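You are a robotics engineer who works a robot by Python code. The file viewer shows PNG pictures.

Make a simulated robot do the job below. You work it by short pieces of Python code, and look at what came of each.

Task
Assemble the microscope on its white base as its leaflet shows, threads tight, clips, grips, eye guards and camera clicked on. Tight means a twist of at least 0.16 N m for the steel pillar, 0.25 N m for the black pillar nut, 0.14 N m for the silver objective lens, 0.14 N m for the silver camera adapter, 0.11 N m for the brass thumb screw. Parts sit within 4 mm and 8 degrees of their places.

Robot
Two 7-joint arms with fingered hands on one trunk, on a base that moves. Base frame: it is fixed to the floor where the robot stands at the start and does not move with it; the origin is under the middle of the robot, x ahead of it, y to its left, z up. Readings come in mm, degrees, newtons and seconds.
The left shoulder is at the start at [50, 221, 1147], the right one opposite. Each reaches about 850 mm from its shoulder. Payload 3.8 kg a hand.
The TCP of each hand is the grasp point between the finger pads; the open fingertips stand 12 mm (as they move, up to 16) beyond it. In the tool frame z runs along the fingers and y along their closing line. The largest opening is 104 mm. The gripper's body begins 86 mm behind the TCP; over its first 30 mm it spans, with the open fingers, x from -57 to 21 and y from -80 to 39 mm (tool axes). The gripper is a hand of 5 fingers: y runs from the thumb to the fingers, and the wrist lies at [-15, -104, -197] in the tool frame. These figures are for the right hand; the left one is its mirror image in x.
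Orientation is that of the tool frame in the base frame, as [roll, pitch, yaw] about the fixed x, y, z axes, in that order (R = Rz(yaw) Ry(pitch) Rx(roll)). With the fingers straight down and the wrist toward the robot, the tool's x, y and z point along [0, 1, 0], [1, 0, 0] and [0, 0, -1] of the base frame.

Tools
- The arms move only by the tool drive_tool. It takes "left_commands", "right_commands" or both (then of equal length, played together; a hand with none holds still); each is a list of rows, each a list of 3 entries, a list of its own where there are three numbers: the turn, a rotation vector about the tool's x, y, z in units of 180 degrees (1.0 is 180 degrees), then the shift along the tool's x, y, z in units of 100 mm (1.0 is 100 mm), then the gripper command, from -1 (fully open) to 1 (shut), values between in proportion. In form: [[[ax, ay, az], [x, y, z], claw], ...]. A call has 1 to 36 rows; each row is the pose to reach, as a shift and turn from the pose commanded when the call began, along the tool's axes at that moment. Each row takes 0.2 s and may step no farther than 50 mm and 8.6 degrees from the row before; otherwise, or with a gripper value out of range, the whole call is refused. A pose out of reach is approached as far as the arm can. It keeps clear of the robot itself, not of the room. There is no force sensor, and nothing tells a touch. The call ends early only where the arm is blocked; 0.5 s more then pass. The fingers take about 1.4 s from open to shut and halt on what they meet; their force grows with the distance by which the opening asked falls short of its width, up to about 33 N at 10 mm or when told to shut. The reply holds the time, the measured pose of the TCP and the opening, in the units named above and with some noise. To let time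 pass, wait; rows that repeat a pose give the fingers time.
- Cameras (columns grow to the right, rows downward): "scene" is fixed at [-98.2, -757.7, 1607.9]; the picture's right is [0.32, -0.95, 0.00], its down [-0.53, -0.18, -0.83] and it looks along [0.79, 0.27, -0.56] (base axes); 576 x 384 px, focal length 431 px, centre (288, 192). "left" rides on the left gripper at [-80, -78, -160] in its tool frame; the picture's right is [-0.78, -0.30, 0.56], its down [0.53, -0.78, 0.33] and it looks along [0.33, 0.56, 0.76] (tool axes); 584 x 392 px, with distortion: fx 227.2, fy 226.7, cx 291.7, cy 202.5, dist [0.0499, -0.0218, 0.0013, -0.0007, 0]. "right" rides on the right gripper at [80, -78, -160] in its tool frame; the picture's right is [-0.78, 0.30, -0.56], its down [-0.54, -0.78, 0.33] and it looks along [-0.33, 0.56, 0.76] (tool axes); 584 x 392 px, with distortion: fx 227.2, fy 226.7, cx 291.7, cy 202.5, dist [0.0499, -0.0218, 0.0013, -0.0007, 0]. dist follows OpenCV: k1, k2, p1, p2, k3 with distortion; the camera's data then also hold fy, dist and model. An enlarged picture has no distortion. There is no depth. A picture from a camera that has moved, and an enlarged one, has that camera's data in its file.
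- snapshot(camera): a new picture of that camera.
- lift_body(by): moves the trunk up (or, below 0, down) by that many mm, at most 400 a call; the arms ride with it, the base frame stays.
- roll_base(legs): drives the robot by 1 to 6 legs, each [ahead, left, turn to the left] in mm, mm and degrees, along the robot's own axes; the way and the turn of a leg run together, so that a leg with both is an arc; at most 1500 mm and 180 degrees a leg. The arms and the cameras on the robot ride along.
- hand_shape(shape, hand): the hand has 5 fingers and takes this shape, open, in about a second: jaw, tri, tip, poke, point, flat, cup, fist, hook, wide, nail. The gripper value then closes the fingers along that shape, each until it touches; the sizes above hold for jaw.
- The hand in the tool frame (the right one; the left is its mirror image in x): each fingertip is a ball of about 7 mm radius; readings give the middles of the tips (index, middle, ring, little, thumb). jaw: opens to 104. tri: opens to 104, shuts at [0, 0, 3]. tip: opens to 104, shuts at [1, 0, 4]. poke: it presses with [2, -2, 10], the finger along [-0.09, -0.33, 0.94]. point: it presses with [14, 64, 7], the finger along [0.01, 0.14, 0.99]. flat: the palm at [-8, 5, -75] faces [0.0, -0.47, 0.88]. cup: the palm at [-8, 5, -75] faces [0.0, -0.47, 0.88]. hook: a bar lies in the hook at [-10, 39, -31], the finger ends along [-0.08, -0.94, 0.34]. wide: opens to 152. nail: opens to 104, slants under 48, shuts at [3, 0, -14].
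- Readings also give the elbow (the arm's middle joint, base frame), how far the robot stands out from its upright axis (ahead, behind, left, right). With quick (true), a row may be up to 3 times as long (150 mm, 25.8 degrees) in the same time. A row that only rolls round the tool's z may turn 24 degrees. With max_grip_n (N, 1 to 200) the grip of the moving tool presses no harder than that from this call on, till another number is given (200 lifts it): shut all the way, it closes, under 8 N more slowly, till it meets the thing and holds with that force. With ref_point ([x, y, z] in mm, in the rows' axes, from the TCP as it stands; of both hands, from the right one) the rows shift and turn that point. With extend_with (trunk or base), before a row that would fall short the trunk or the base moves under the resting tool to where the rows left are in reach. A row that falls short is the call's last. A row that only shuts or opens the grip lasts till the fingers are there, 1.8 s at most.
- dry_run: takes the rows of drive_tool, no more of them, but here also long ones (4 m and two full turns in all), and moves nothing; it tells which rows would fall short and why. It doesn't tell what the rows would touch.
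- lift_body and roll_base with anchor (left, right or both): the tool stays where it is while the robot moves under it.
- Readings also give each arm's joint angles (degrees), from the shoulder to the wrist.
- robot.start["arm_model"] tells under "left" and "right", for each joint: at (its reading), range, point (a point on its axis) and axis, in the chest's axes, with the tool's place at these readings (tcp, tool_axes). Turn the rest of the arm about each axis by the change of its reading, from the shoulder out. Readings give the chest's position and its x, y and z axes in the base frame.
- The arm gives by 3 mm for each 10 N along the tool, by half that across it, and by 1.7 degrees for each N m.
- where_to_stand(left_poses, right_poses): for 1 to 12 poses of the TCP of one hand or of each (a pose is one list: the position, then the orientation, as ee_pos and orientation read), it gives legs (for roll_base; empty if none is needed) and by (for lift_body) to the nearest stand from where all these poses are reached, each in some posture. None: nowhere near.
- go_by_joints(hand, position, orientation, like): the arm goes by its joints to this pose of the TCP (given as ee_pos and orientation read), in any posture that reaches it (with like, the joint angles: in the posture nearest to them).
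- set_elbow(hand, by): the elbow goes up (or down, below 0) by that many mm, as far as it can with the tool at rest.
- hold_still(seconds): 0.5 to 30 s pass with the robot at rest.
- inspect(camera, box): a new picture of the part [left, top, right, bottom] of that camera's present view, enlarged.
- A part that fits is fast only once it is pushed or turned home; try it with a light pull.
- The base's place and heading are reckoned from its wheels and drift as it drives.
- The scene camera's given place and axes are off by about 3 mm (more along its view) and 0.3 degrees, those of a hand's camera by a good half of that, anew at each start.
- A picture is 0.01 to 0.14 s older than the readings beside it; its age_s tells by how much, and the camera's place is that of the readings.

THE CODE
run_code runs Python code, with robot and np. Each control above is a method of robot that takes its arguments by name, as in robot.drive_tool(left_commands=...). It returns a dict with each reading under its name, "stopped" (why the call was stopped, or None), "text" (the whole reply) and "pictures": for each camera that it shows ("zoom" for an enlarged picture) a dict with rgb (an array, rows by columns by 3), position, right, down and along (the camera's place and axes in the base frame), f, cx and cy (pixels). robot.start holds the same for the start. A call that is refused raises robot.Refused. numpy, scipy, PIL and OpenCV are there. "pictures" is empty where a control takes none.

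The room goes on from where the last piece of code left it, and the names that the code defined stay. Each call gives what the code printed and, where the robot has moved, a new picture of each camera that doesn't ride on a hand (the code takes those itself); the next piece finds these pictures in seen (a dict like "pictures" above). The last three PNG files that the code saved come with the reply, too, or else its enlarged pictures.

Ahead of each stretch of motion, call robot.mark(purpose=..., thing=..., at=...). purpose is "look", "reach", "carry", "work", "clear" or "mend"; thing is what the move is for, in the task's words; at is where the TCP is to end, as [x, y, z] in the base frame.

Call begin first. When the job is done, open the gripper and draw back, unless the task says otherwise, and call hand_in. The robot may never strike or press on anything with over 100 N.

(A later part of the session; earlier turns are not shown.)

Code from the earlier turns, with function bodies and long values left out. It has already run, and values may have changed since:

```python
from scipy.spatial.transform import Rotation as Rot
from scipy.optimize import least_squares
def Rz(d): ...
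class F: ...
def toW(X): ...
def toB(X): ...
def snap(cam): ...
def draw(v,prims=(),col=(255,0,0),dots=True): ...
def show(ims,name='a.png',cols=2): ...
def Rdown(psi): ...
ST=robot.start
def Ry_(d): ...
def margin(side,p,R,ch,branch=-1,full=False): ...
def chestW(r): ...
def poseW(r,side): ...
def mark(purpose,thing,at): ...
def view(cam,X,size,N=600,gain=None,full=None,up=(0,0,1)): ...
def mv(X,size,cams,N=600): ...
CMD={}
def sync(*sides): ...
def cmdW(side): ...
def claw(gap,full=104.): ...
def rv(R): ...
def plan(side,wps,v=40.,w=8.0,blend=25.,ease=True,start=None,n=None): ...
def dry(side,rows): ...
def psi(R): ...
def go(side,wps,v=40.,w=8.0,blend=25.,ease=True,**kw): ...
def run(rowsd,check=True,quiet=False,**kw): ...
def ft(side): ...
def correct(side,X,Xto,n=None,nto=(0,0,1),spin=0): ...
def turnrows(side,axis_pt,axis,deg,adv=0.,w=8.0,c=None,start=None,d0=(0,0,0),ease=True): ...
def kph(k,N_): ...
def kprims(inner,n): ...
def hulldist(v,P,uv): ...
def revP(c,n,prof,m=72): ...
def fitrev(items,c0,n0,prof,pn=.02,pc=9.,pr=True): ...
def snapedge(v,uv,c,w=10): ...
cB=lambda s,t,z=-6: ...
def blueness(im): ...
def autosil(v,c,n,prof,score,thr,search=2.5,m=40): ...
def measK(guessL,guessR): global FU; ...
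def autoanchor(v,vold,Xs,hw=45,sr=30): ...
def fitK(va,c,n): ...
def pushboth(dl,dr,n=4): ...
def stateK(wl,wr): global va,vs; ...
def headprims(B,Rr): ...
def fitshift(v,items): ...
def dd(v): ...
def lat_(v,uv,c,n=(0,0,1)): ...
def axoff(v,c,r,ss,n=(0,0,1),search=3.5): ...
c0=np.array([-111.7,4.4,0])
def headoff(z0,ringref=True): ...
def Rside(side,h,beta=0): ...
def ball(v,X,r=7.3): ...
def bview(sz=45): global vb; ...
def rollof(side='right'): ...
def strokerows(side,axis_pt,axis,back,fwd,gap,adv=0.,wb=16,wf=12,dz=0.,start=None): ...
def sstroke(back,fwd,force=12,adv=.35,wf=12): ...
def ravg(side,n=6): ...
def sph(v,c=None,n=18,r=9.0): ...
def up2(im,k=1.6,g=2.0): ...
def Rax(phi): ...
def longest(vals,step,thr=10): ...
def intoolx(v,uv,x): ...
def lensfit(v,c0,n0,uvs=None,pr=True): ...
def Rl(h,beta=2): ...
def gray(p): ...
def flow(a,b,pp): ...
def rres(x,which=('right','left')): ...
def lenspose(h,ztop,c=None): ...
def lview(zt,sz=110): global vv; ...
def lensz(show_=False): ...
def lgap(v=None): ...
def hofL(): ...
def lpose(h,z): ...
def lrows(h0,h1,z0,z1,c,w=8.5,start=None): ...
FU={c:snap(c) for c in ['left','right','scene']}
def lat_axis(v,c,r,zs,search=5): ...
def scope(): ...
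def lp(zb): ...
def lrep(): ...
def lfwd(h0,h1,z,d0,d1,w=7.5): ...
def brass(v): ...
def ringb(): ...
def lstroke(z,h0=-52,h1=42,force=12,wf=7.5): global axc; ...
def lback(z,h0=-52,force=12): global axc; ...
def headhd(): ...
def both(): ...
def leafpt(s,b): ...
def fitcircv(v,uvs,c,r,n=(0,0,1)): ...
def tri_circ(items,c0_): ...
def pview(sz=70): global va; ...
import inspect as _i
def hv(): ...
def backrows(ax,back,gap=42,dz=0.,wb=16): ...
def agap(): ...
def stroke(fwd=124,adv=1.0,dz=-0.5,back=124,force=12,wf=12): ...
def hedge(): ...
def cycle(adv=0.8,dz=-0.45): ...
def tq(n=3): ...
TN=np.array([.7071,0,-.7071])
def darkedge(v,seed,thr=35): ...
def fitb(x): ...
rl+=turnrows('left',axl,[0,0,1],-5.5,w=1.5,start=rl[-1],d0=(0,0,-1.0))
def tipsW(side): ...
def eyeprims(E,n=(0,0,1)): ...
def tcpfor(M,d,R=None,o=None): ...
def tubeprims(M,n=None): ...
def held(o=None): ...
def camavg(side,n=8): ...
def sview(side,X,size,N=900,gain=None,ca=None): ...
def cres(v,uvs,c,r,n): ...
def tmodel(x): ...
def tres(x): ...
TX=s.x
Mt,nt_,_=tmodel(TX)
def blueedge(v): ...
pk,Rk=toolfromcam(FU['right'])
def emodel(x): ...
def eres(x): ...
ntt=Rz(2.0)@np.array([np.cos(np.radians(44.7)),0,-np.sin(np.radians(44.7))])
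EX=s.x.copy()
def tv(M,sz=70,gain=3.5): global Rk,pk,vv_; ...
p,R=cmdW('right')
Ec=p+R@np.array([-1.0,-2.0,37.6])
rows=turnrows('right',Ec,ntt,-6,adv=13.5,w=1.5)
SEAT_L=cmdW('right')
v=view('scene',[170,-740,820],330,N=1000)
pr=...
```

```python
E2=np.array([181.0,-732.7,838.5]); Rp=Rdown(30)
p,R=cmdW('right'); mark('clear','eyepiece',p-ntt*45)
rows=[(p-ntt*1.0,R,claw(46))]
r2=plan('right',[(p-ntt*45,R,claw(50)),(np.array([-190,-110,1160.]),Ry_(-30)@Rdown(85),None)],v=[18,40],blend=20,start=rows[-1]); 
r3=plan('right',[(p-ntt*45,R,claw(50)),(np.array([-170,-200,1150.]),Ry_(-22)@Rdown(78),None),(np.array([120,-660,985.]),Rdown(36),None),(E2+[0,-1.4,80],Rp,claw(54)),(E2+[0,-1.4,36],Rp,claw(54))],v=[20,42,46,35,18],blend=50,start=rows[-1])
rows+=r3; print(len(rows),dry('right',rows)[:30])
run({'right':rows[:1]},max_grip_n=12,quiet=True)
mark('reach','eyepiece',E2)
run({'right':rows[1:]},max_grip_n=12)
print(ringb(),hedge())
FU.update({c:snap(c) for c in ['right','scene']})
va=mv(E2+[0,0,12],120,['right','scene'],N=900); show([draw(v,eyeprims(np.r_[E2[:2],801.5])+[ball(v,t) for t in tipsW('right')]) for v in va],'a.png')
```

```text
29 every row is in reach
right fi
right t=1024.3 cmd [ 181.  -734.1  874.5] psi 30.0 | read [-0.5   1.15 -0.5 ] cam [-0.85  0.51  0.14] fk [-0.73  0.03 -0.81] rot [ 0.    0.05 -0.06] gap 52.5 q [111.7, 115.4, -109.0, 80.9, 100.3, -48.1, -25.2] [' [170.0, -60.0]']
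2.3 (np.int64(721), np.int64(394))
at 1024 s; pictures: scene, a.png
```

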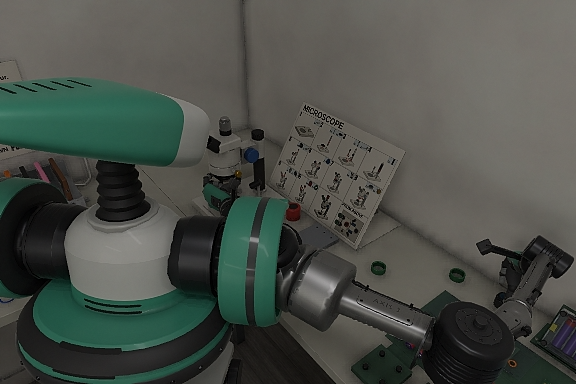

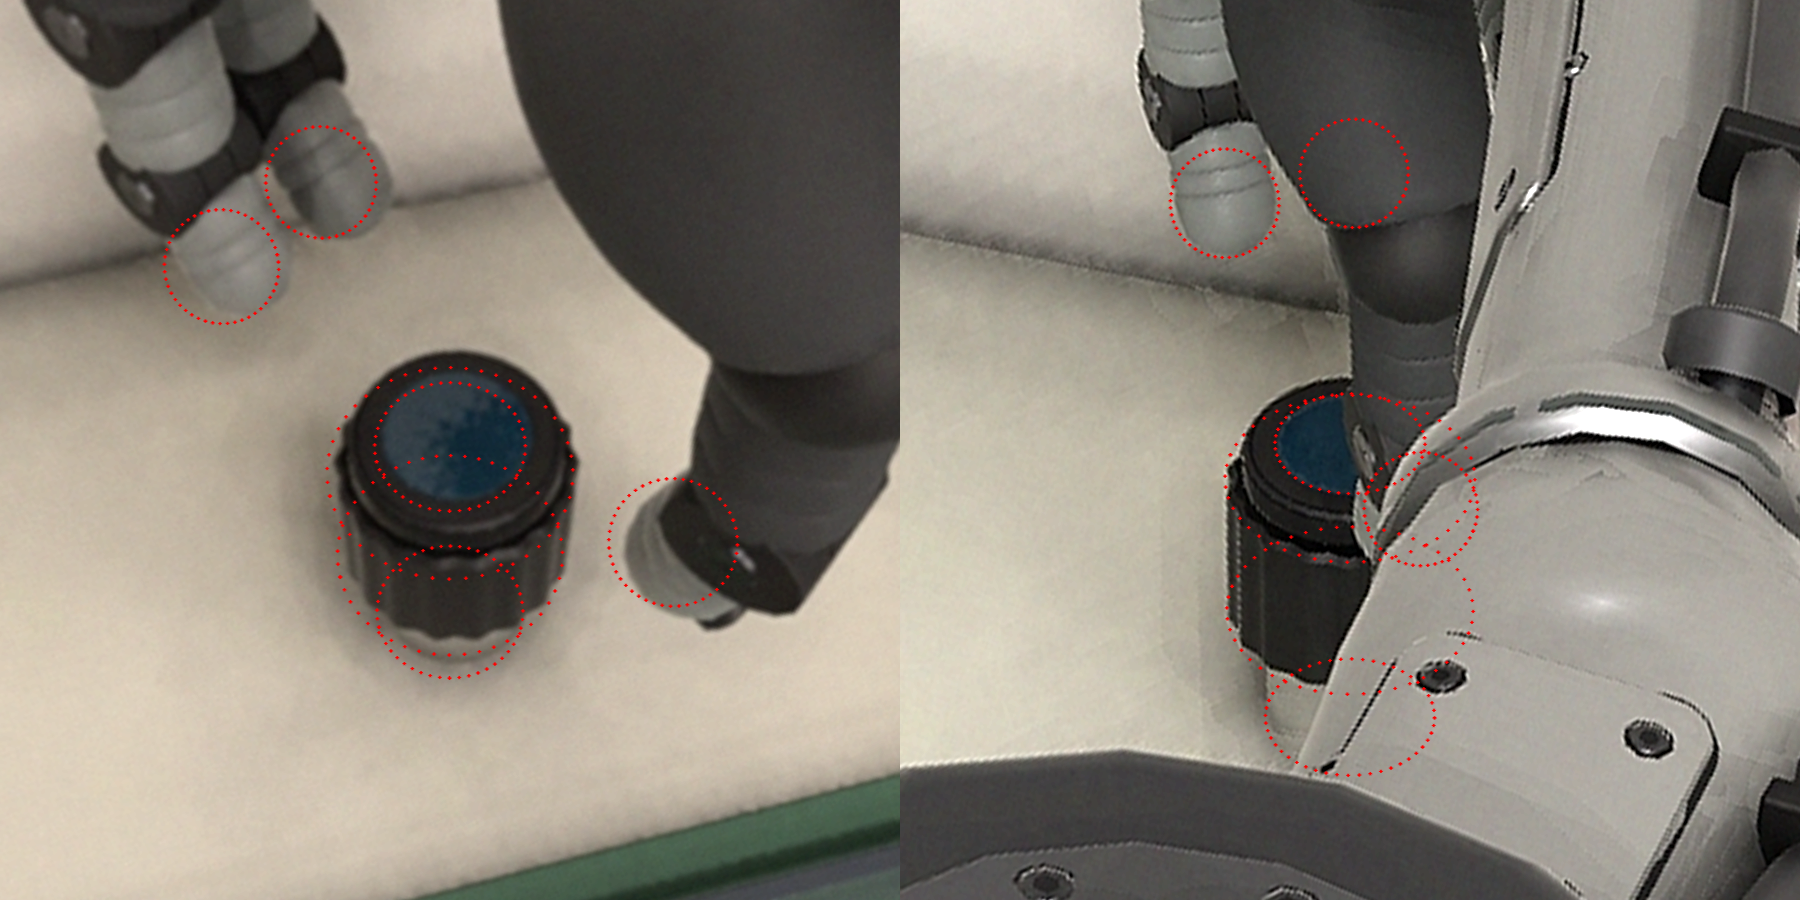

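```python
pg=E2+[0.5,-1.2,-0.5]+Rp@[-0.5,2.5,0]
rows=plan('right',[(pg+[0,0,22],Rp,claw(54)),(pg,Rp,claw(48))],v=16,blend=8); rows.append((pg,Rp,1.0))
run({'right':rows},max_grip_n=12); print(ft('right')); zg=poseW(ST,'right')[0][2]
FU.update({c:snap(c) for c in ['right','scene']})
va=mv(E2+[0,0,-5],90,['right','scene'],N=900); show([draw(v,eyeprims(np.r_[E2[:2],801.5])+[ball(v,t) for t in tipsW('right')]) for v in va],'a.png')
```

```text
right t=1026.7 cmd [ 183.92 -733.08  838.  ] psi 30.0 | read [-0.24  1.85  1.8 ] cam [0.75 2.05 1.79] fk [-1.16  0.2   0.7 ] rot [-0.03 -0.06 -0.03] gap 28.7 q [112.6, 113.5, -115.8, 78.3, 103.5, -42.6, -27.7] [' [170.0, -40.0]']
[  9.3  19.    4.6  -8.8  19.9   4.4 -24.4  -6.7 -57.4   0.1 -24.4   3.3]
at 1027 s; pictures: scene, a.png
```

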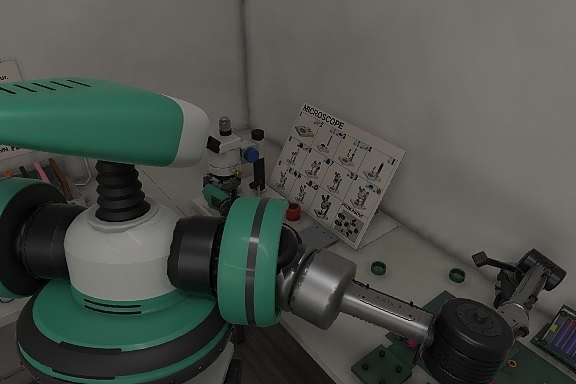

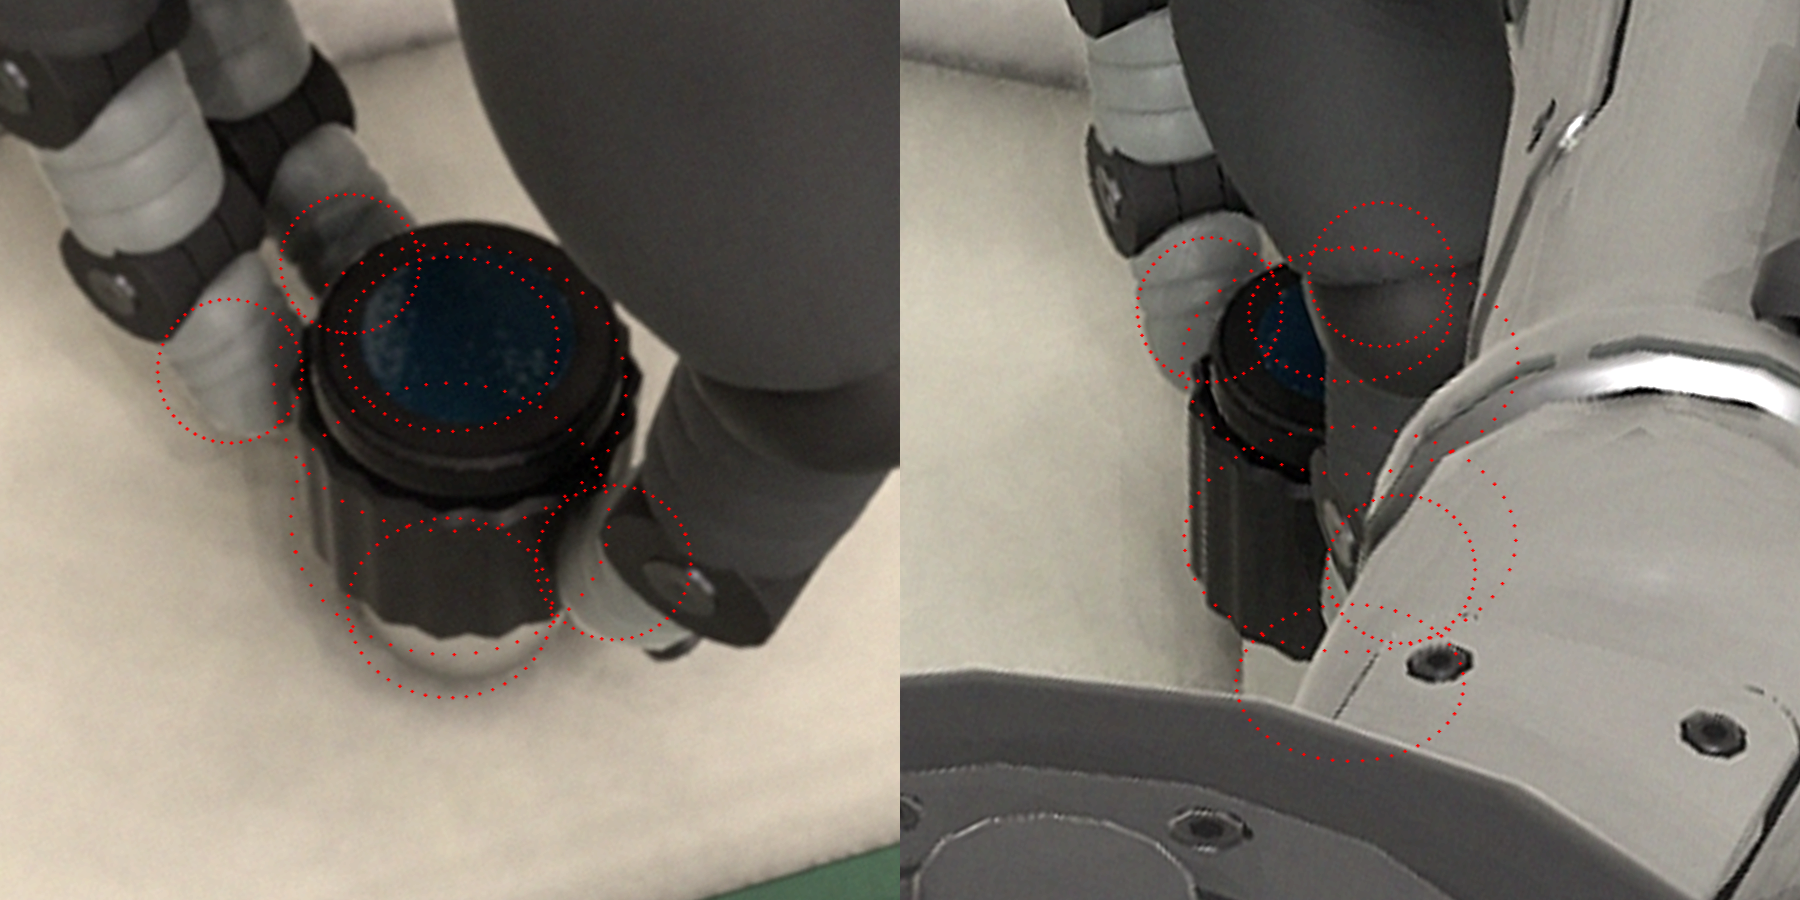

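```python
RI2=SEAT_L[1]; oE2=np.array([-1.2,-3.3,37.8])
def tcp2(M,d): return M-ntt*d-RI2@oE2-[0.3,1.0,0.3]
p,R=cmdW('right'); pre=tcp2(Mt['R'],6)
rows=plan('right',[(p+[-5,0,60],R,1.),(np.array([70,-620,1010.]),Rdown(45),1.),(np.array([-170,-240,1140.]),Ry_(-25)@Rdown(80),1.),(tcp2(Mt['R'],42)+[0,-12,0],RI2,1.),(pre,RI2,1.)],v=[25,44,46,36,13],blend=50)
print(len(rows),dry('right',rows)[:30])
mark('carry','eyepiece',tcp2(Mt['R'],-20))
run({'right':rows},max_grip_n=12); print(ft('right'),ringb(),hedge())
EX[:5]=[*oE2,-0.01,0.005]
tv(Mt['R']-TN*6,90)
v3=view('right',[-186,-6,1086],130,N=1300,full=FU['right'],gain=4.0); show([v3],'b.png')
```

```text
28 every row is in reach
right fi
NOTE ['right hand out of reach, approached as far as the arm can: row 14 (row 14: joint 4 at its end (1 is at the shoulder); short by 11.0 mm and 1.0 degrees)']
right t=1030.7 cmd [-207.82  -31.86 1104.71] psi 95.5 | read [ 138.39 -368.72  -20.01] cam [ 138.43 -368.71  -18.87] fk [ 138.82 -369.62  -20.25] rot [ 12.65  31.11 -29.31] gap 26.6 q [108.3, 101.3, -69.3, 143.7, 86.6, -76.3, 20.1] [' [0.0, -200.0]']
[  8.1  18.7   4.1  -9.1  19.4   3.  -25.   -3.6 -66.2  -0.5 -23.4   3.1] 2.2 (np.int64(722), np.int64(395))
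model: to mouth [254.32 289.8  -72.34]
at 1031 s; pictures: scene, a.png, b.png
```

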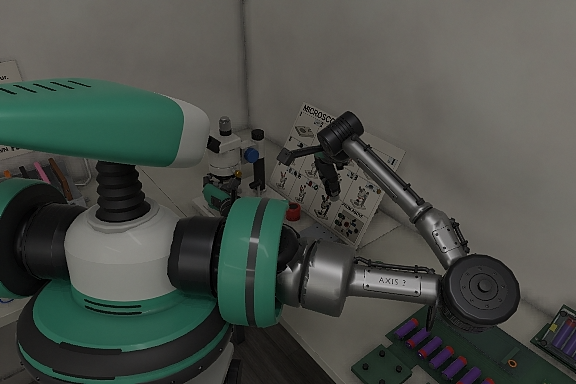

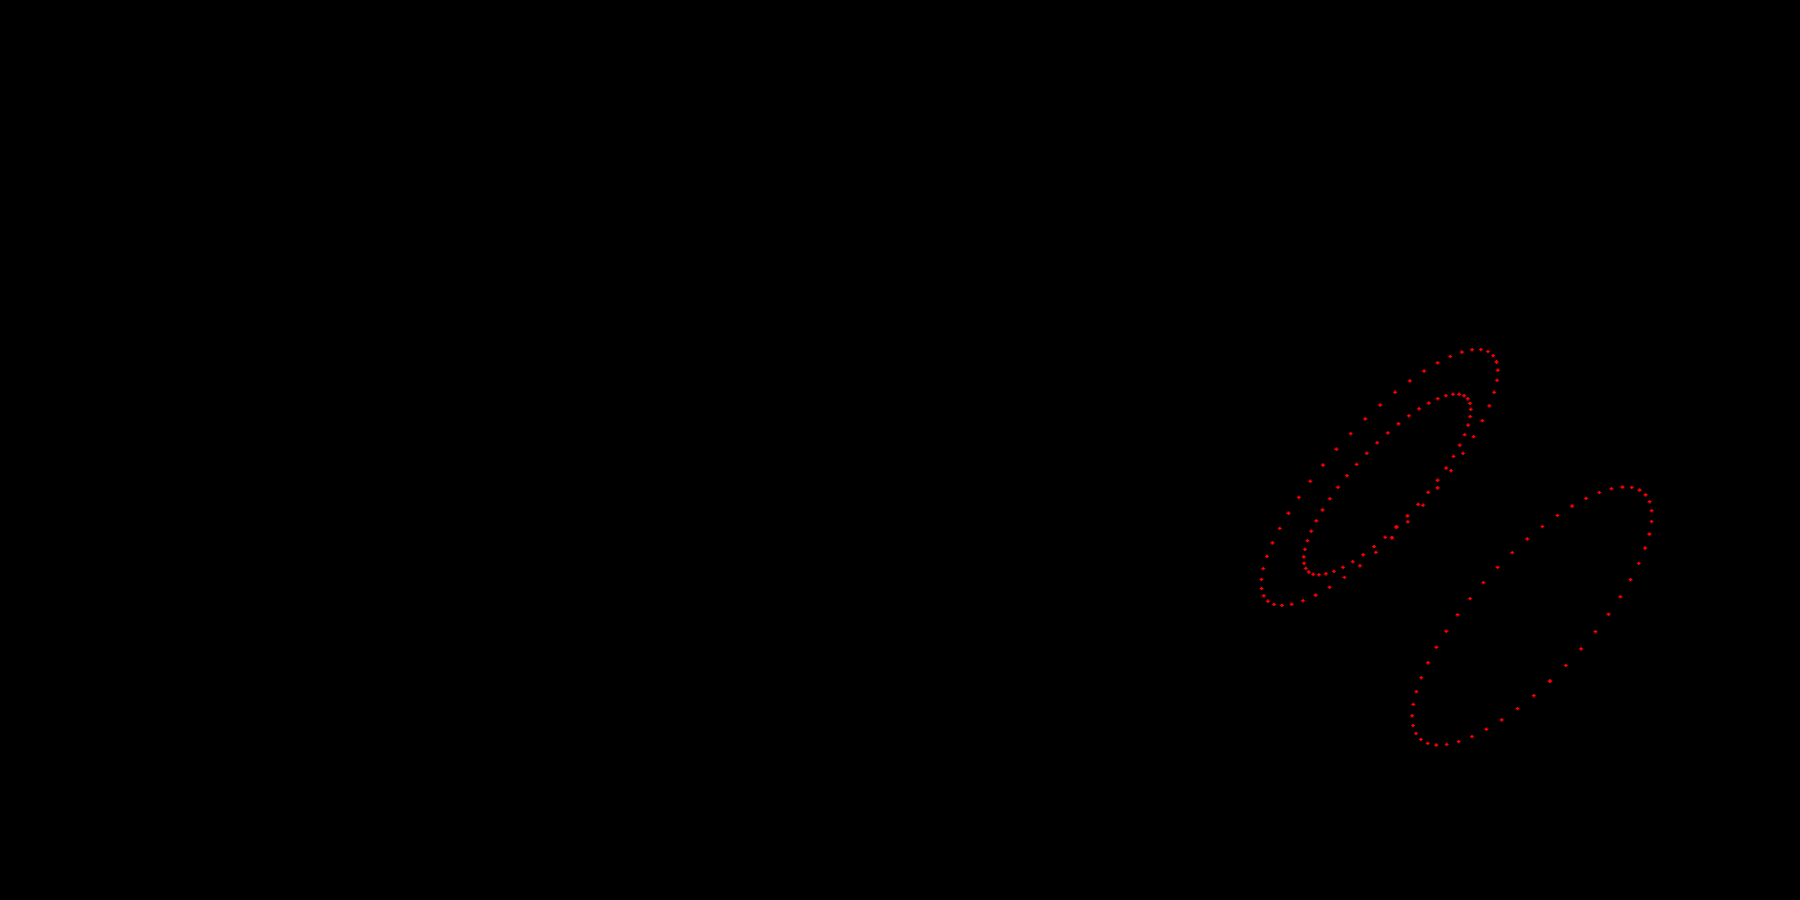

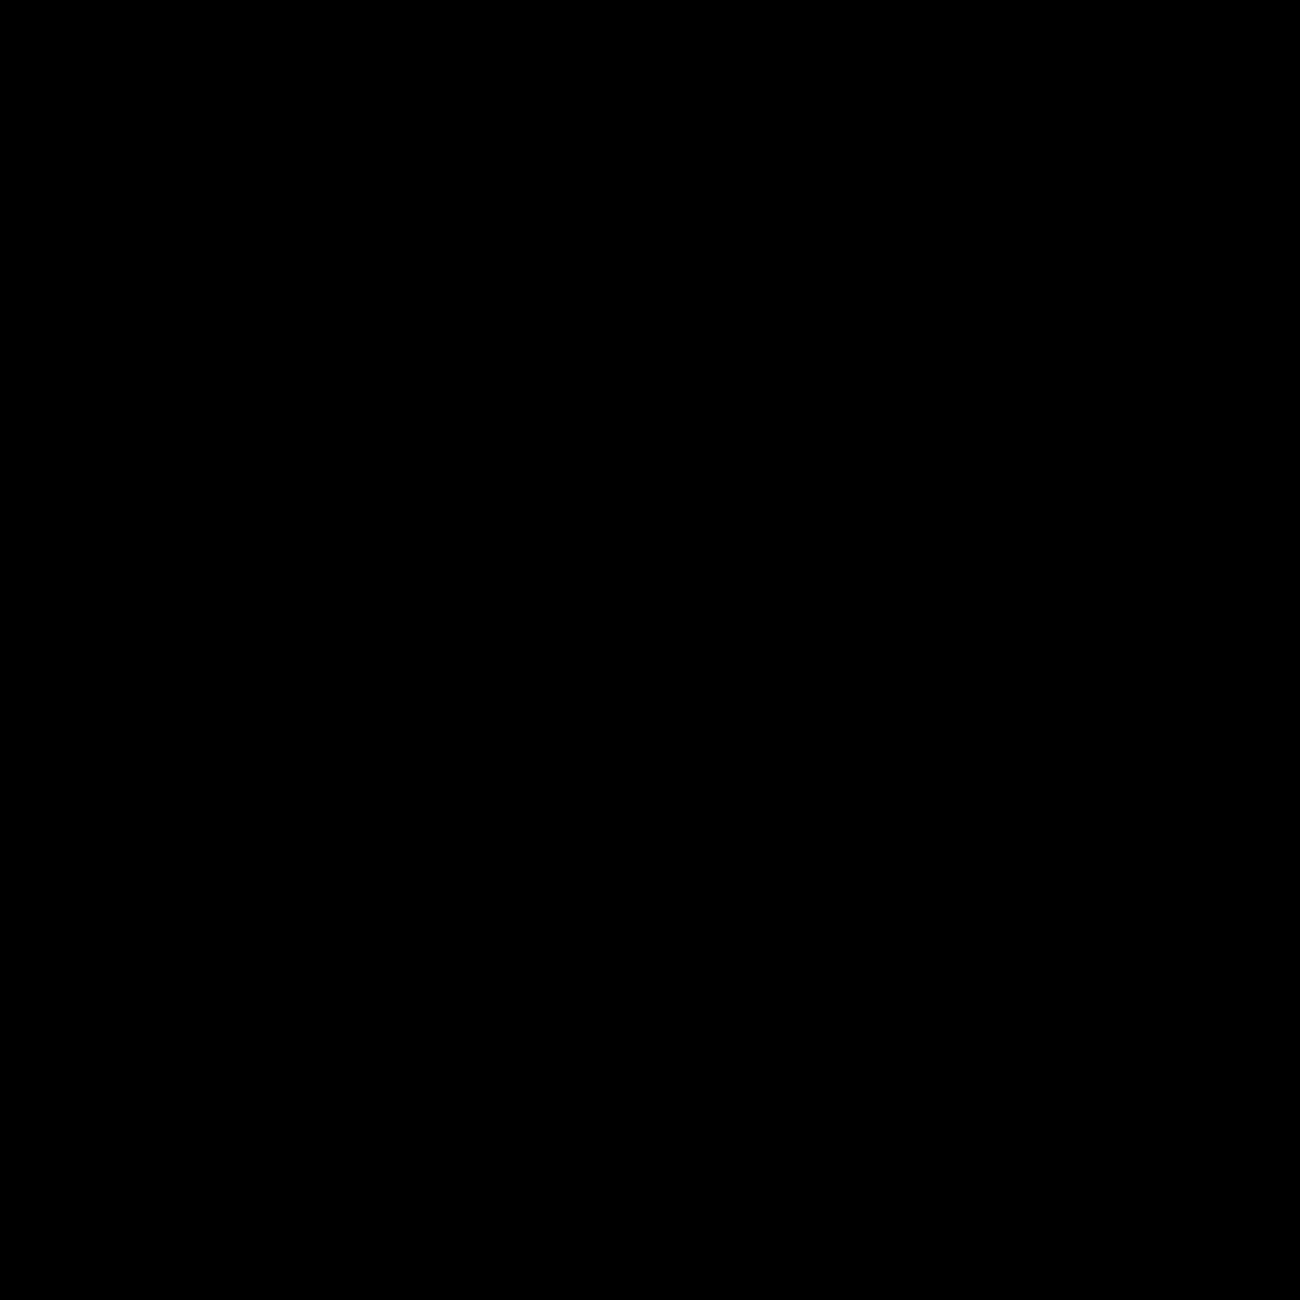

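```python
src=_i.getsource(run).replace("if r.get('stopped'):","if r.get('stopped') or any('out of reach' in l for l in extra):")
exec(src)
sync(); p,R=cmdW('right'); print(p,ST['right_elbow'] if 'right_elbow' in ST else '')
rows=plan('right',[(np.array([-65,-260,1125.]),Ry_(-20)@Rdown(76),1.),(np.array([-190,-100,1150.]),Ry_(-38)@Rdown(90),1.),(tcp2(Mt['R'],42)+[0,-6,0],RI2,1.),(pre,RI2,1.)],v=[40,40,30,13],blend=45)
print(len(rows),dry('right',rows)[:30],[int(margin('right',r_[0],r_[1],chestW(ST))) for r_ in rows])
```

```text
[ -69.43 -400.58 1084.7 ] [388.6, -865.4, 1154.7]
16 every row is in reach
right fi [1, 4, 9, 14, 17, 19, 22, 25, 30, 34, 31, 23, 24, 24, 25, 26]
at 1031 s; pictures: scene
```

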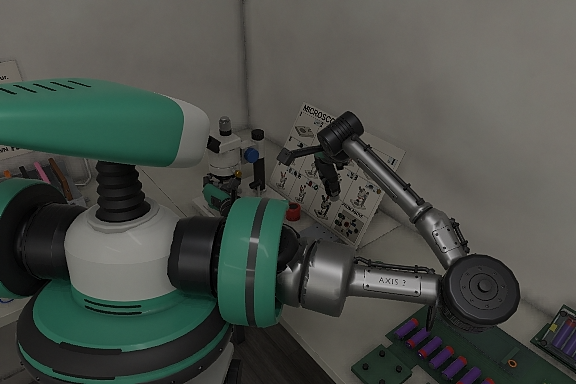

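```python
t=dry('right',rows); print(t)
pe,Re,_=rows[-1]; exp=np.array([toB(pe+Re@np.array(x)) for x in ST['right_fingertips']]); print(exp.round(1))
import re,json
got=np.array(json.loads(t.split('(base frame): ')[1].split('\n')[0])); print((got-exp).mean(0))
```

```text
every row is in reach
right fingertips at the last pose, as now bent (base frame): [[786.0, -191.0, 1097.0], [797.0, -194.0, 1110.0], [754.0, -194.0, 1170.0], [758.0, -196.0, 1182.0], [772.0, -229.0, 1106.0]]
[[ 786.3 -186.4 1095. ]
 [ 796.9 -190.3 1108.1]
 [ 753.4 -189.5 1168.7]
 [ 757.5 -192.6 1180.6]
 [ 771.5 -225.6 1104.3]]
[ 0.28 -3.93  1.68]
at 1031 s; pictures: scene
```

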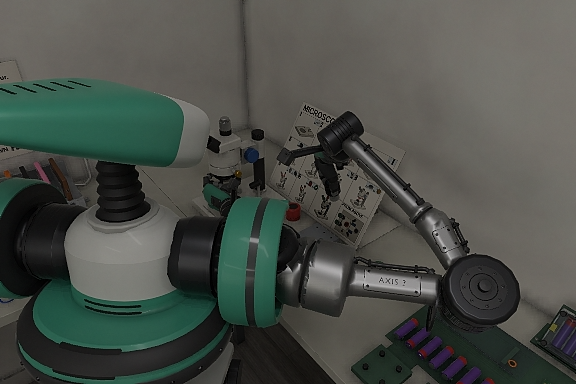

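```python
def fixcmd(side,rows,idx):
    p0,R0=cmdW(side); T=np.array(ST[side+'_fingertips']); A=[];B=[]
    for i in idx:
        t=dry(side,rows[:i]); got=np.array(json.loads(t.split('(base frame): ')[1].split('\n')[0])); pe,Re,_=rows[i-1]
        A+= [R0.T@(pe+Re@x-p0) for x in T]; B+=[toW(g) for g in got]
    A=np.array(A);B=np.array(B); Rr,_=Rot.align_vectors(B-B.mean(0),A-A.mean(0)); Rr=Rr.as_matrix(); pp=B.mean(0)-Rr@A.mean(0)
    print(side,'cmd fix',pp-p0,rv(Rr@R0.T),'res',np.abs(pp+A@Rr.T-B).mean()); CMD[side]=(toB(pp),Rz(F.TH)@Rr)
fixcmd('right',rows,[1,4,8,12,16])
pl,RL=cmdW('left'); print('left cmd now',pl,psi(RL))
CMD['left']=(toB(rl[-1][0]),Rz(F.TH)@rl[-1][1]); print(cmdW('left')[0])
rows=plan('right',[(np.array([-65,-260,1125.]),Ry_(-20)@Rdown(76),1.),(np.array([-190,-100,1150.]),Ry_(-38)@Rdown(90),1.),(tcp2(Mt['R'],42)+[0,-6,0],RI2,1.),(pre,RI2,1.)],v=[40,40,30,13],blend=45)
mark('carry','eyepiece',tcp2(Mt['R'],-20))
run({'right':rows},max_grip_n=12); print(ft('right'),ringb(),hedge())
tv(Mt['R']-TN*6,90)
v3=view('right',[-186,-6,1086],130,N=1300,full=FU['right'],gain=4.0); show([v3],'b.png')
```

```text
right cmd fix [ 3.6  -2.59  0.85] [0.11 0.05 0.21] res 0.3650049423662459
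left cmd now [-114.3    3.5  925. ] 131.06076101296009
[-114.1     4.25  924.5 ]
right t=1034.8 cmd [-207.82  -31.86 1104.71] psi 95.5 | read [1.   3.02 0.79] cam [0.97 3.07 1.06] fk [1.24 2.55 0.11] rot [ 0.09  0.07 -0.02] gap 26.6 q [116.2, 12.6, -88.9, 99.1, 54.8, -84.3, 20.7] [' [100.0, -110.0]']
[  8.1  18.7   4.1  -9.1  19.4   3.  -25.   -3.6 -66.2  -0.5 -23.4   3.1] 2.2 (np.int64(723), np.int64(395))
model: to mouth [ 1.14 -1.82 -0.02]
at 1035 s; pictures: scene, a.png, b.png
```

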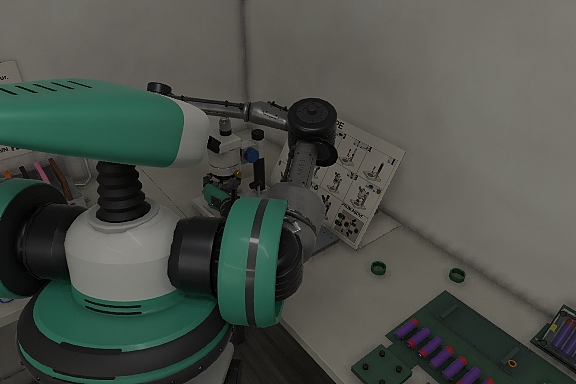

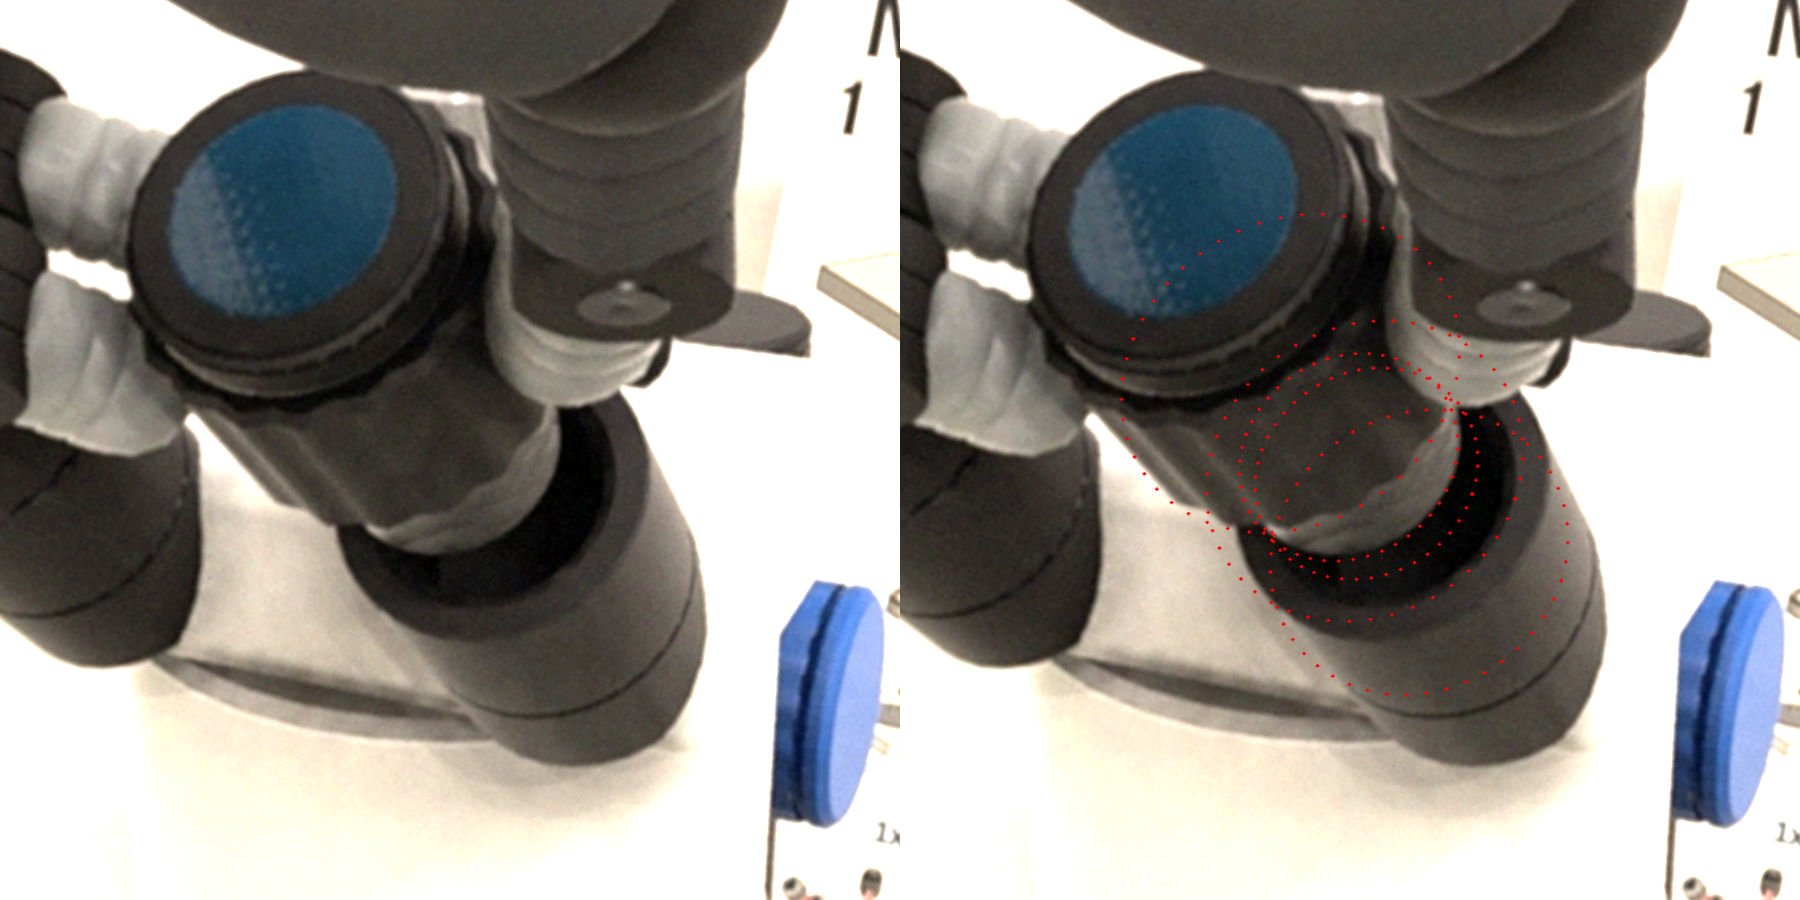

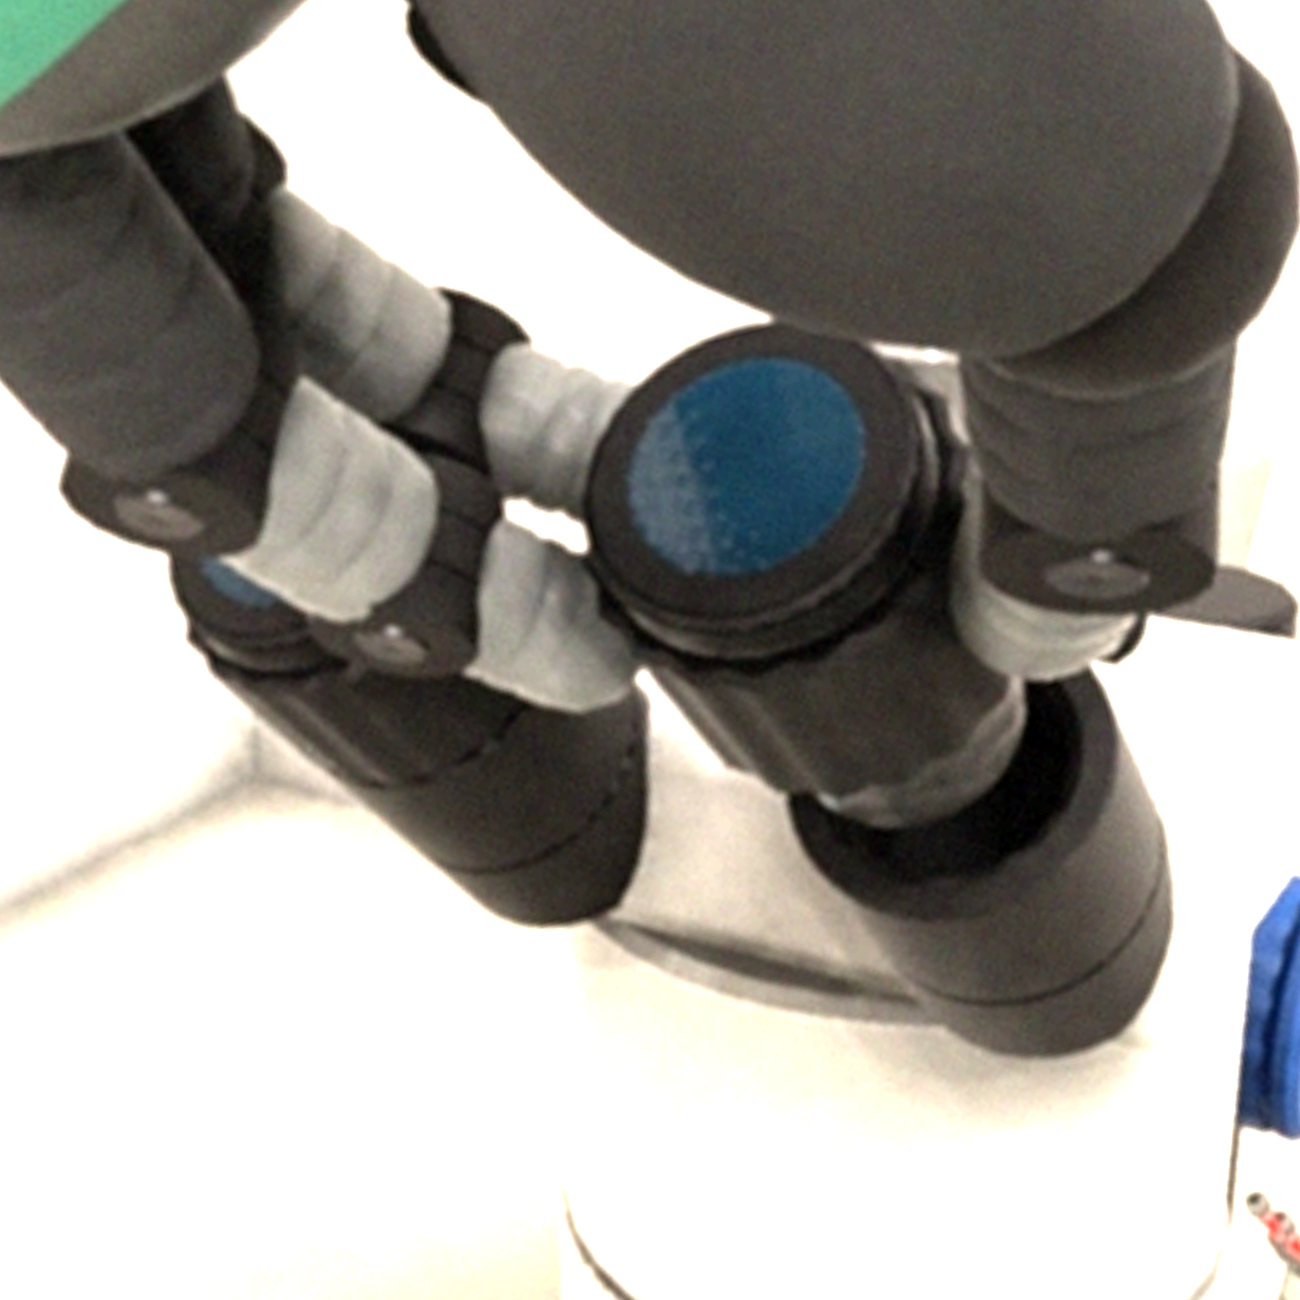

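```python
def tubefit(obs,M0,sig=1.3):
    cc={'o':(0.5,TX[6]),'b':(1.2,TX[7]),'g':(TX[8],TX[6])}
    def r_(x): return np.r_[np.concatenate([cres(v,uv,M0[s_]+x+nt_*cc[k][0],cc[k][1],nt_) for v,s_,k,uv in obs]),x/sig*.3]
    s=least_squares(r_,np.zeros(3),loss='soft_l1',f_scale=.3); print('tube shift',s.x.round(2),np.abs(s.fun).mean().round(2)); return {k:M0[k]+s.x for k in M0}
Mn=tubefit([(vv_,'R','b',[(395,585),(440,606),(490,605),(545,583),(585,545),(608,490),(608,440)]),(vv_,'R','o',[(339,535),(350,575)]),(vv_,'R','g',[(480,710),(540,717),(600,703),(655,665),(690,605)]),(v3,'L','g',[(450,868),(500,872),(560,852),(610,812),(640,762)])],Mt)
gl=blueedge(v3); gl=gl[::max(1,len(gl)//16)]
def eres2(x):
    E,n=emodel(x); top=Rk.T@(E+n*34.5-pk)
    return np.r_[cres(v3,gl,E+n*50.2,10.3,n),cres(vv_,[(369,527),(395,547),(435,555),(480,543),(525,512),(552,470),(560,430)],E+n*.5,11.6,n),(x[2]-37.8)/1.*.3,(top[:2]-[-2,-3.3])/1.5*.3,x[3:5]/.03*.3]
s=least_squares(eres2,EX[:5],x_scale=[1,1,1,.02,.02],loss='soft_l1',f_scale=.3); print(s.x.round(3),s.fun.round(1)); EX[:5]=s.x
Eh,nh=emodel(EX); d_=Mn['R']-Eh; print('to mouth',Rk.T@d_,'tilt',np.degrees(Rk.T@(ntt+nh)))
pn,Rn=correct('right',Eh,Mn['R']-ntt*0.3,nh,-ntt)
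go('right',[(pn-ntt*3,Rn,1.),(pn,Rn,1.)],v=4,blend=2,max_grip_n=12); tv(Mn['R'])
```

```text
tube shift [ 0.39 -1.13  0.02] 0.35
[-2.02 -3.3  37.91  0.01 -0.01] [-0.  -0.   0.   0.   0.1  0.1 -0.1  0.  -0.1 -0.  -0.1  0.   0.2  0.1 -0.   0.  -0.1 -0.1  0.1 -0.2 -0.2  0.1  0.2  0.1 -0.2  0.   0.1 -0.   0.1 -0.1]
to mouth [ 1.93 -3.15  6.1 ] tilt [ 1.4  -0.55 -0.  ]
right t=1035.8 cmd [-204.12  -34.56 1100.18] psi 95.1 | read [0.28 0.63 1.12] cam [1.17 1.35 0.52] fk [-0.24  0.64  0.54] rot [ 0.09 -0.26 -0.07] gap 26.5 q [115.7, 13.4, -88.7, 99.7, 55.3, -84.6, 21.0] [' [100.0, -110.0]']
model: to mouth [-0.18  1.71 -0.11]
at 1036 s; pictures: scene, a.png
```

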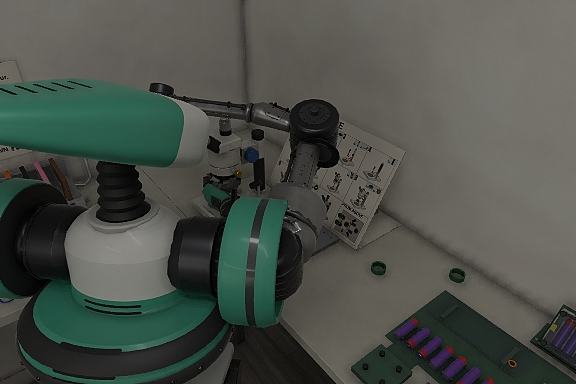

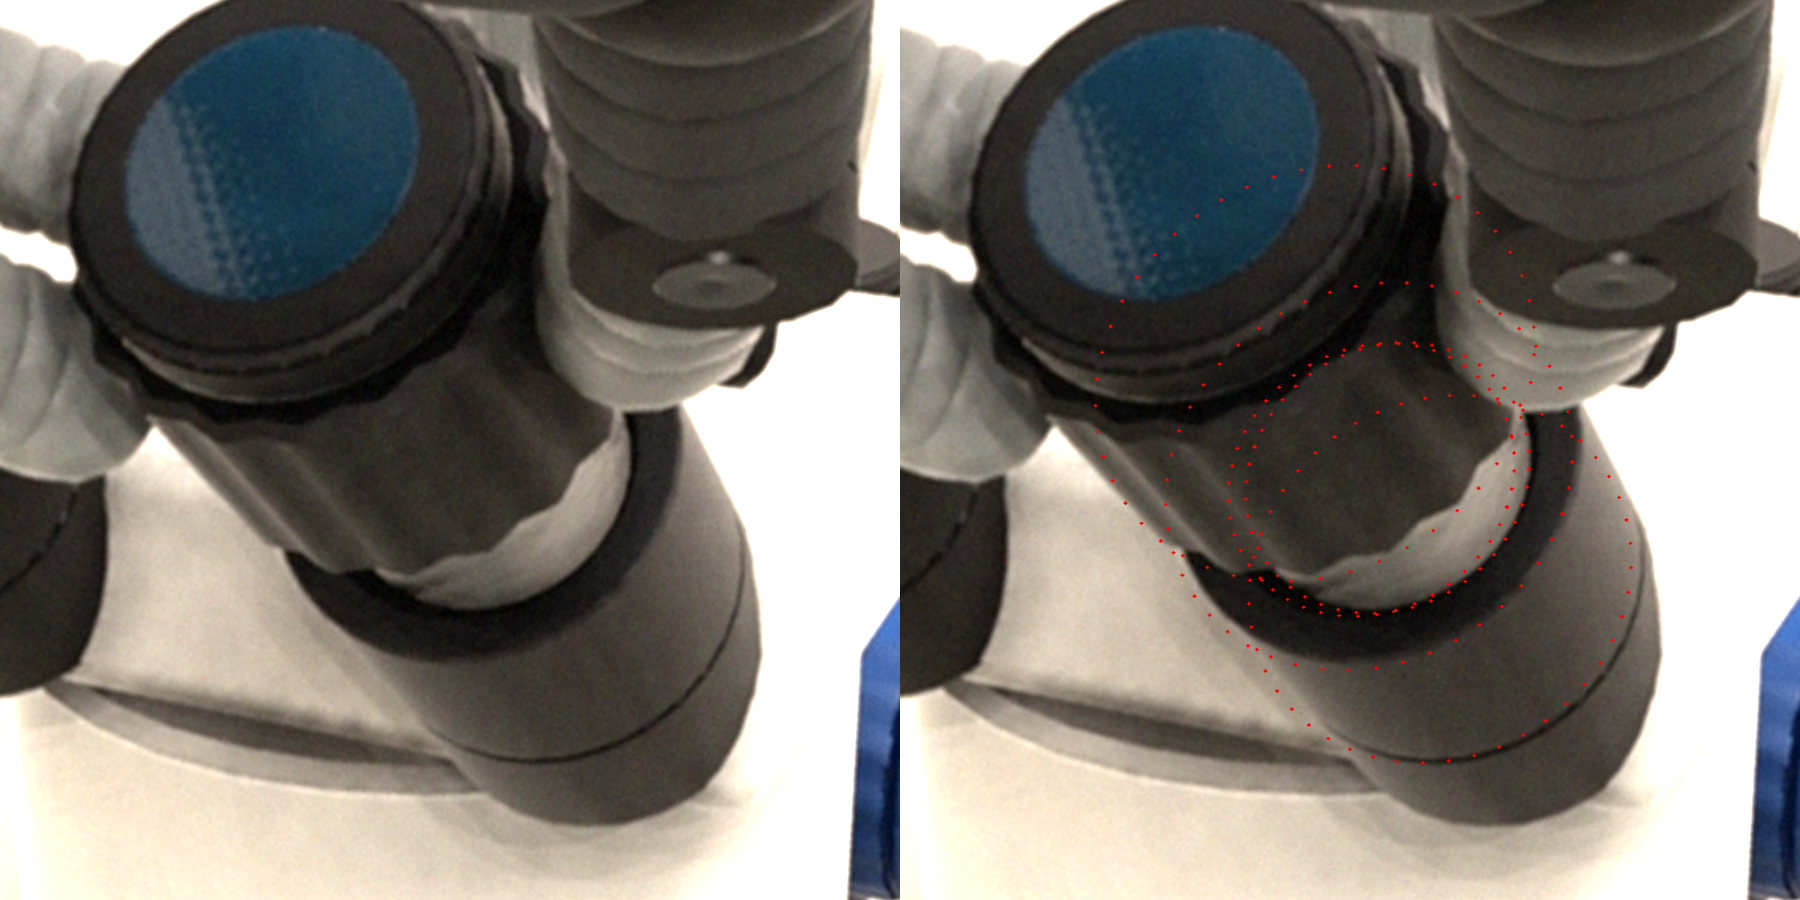

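```python
p,R=cmdW('right'); Ec=p+R@np.array([-1.5,-2.5,37.8])
rows=turnrows('right',Ec,ntt,5,adv=8.0,w=1.4,d0=R@[-.2,.8,0])
run({'right':rows},max_grip_n=12); print(ft('right'),ringb(),hedge()); tv(Mn['R'])
```

```text
right t=1037.2 cmd [-198.21  -33.43 1094.81] psi 91.6 | read [ 0.75 -0.02  0.59] cam [1.22 0.43 0.47] fk [-0.3   0.01  0.07] rot [-0.13 -0.09  0.22] gap 27.0 q [114.9, 13.9, -89.6, 100.8, 51.9, -85.1, 26.0] [' [100.0, -110.0]']
[  8.1  18.7   4.1  -9.1  19.4   3.  -25.   -3.6 -66.2  -0.5 -23.3   2.9] 1.6 (np.int64(734), np.int64(399))
model: to mouth [-0.05  1.79 -8.17]
at 1037 s; pictures: scene, a.png
```

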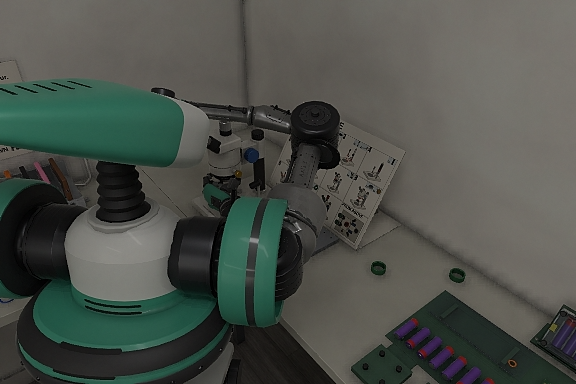

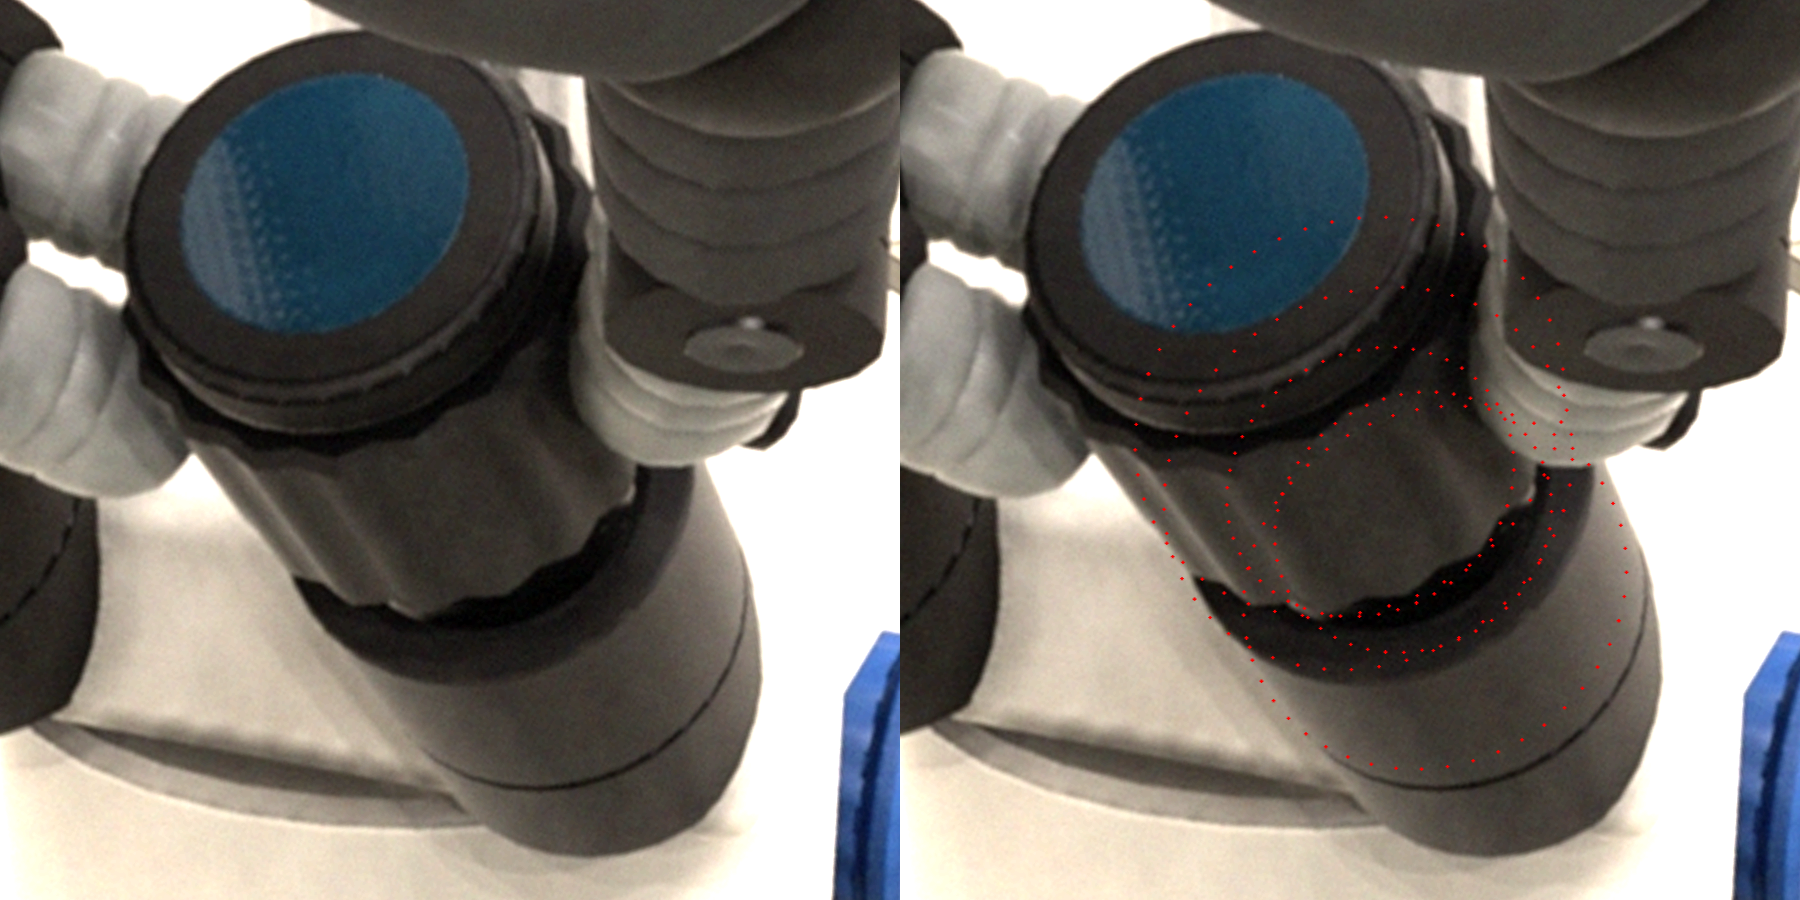

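```python
p,R=cmdW('right'); Ec=p+R@np.array([-1.5,-2.5,37.8])
rows=turnrows('right',Ec,ntt,-5,adv=13.2,w=1.25,d0=R@[0,2.0,0])
run({'right':rows},max_grip_n=12); print(ft('right'),ringb(),hedge()); tv(Mn['R'])
v=hv(); show([draw(v,headprims(c0+[0,0,934.5],Rz(180.1)))],'b.png')
```

```text
right t=1038.6 cmd [-189.05  -31.22 1085.35] psi 95.1 | read [-1.1   0.29  1.05] cam [0.94 0.13 2.17] fk [-0.38 -0.46  1.42] rot [ 0.37 -0.03 -0.09] gap 27.1 q [114.0, 15.0, -89.8, 99.7, 53.5, -82.5, 20.7] [' [110.0, -110.0]']
[  8.1  18.7   4.1  -9.1  19.4   3.  -25.   -3.6 -66.2  -0.5 -23.2   3.4] 2.2 (np.int64(721), np.int64(394))
model: to mouth [  1.06   0.   -19.97]
at 1039 s; pictures: scene, a.png, b.png
```

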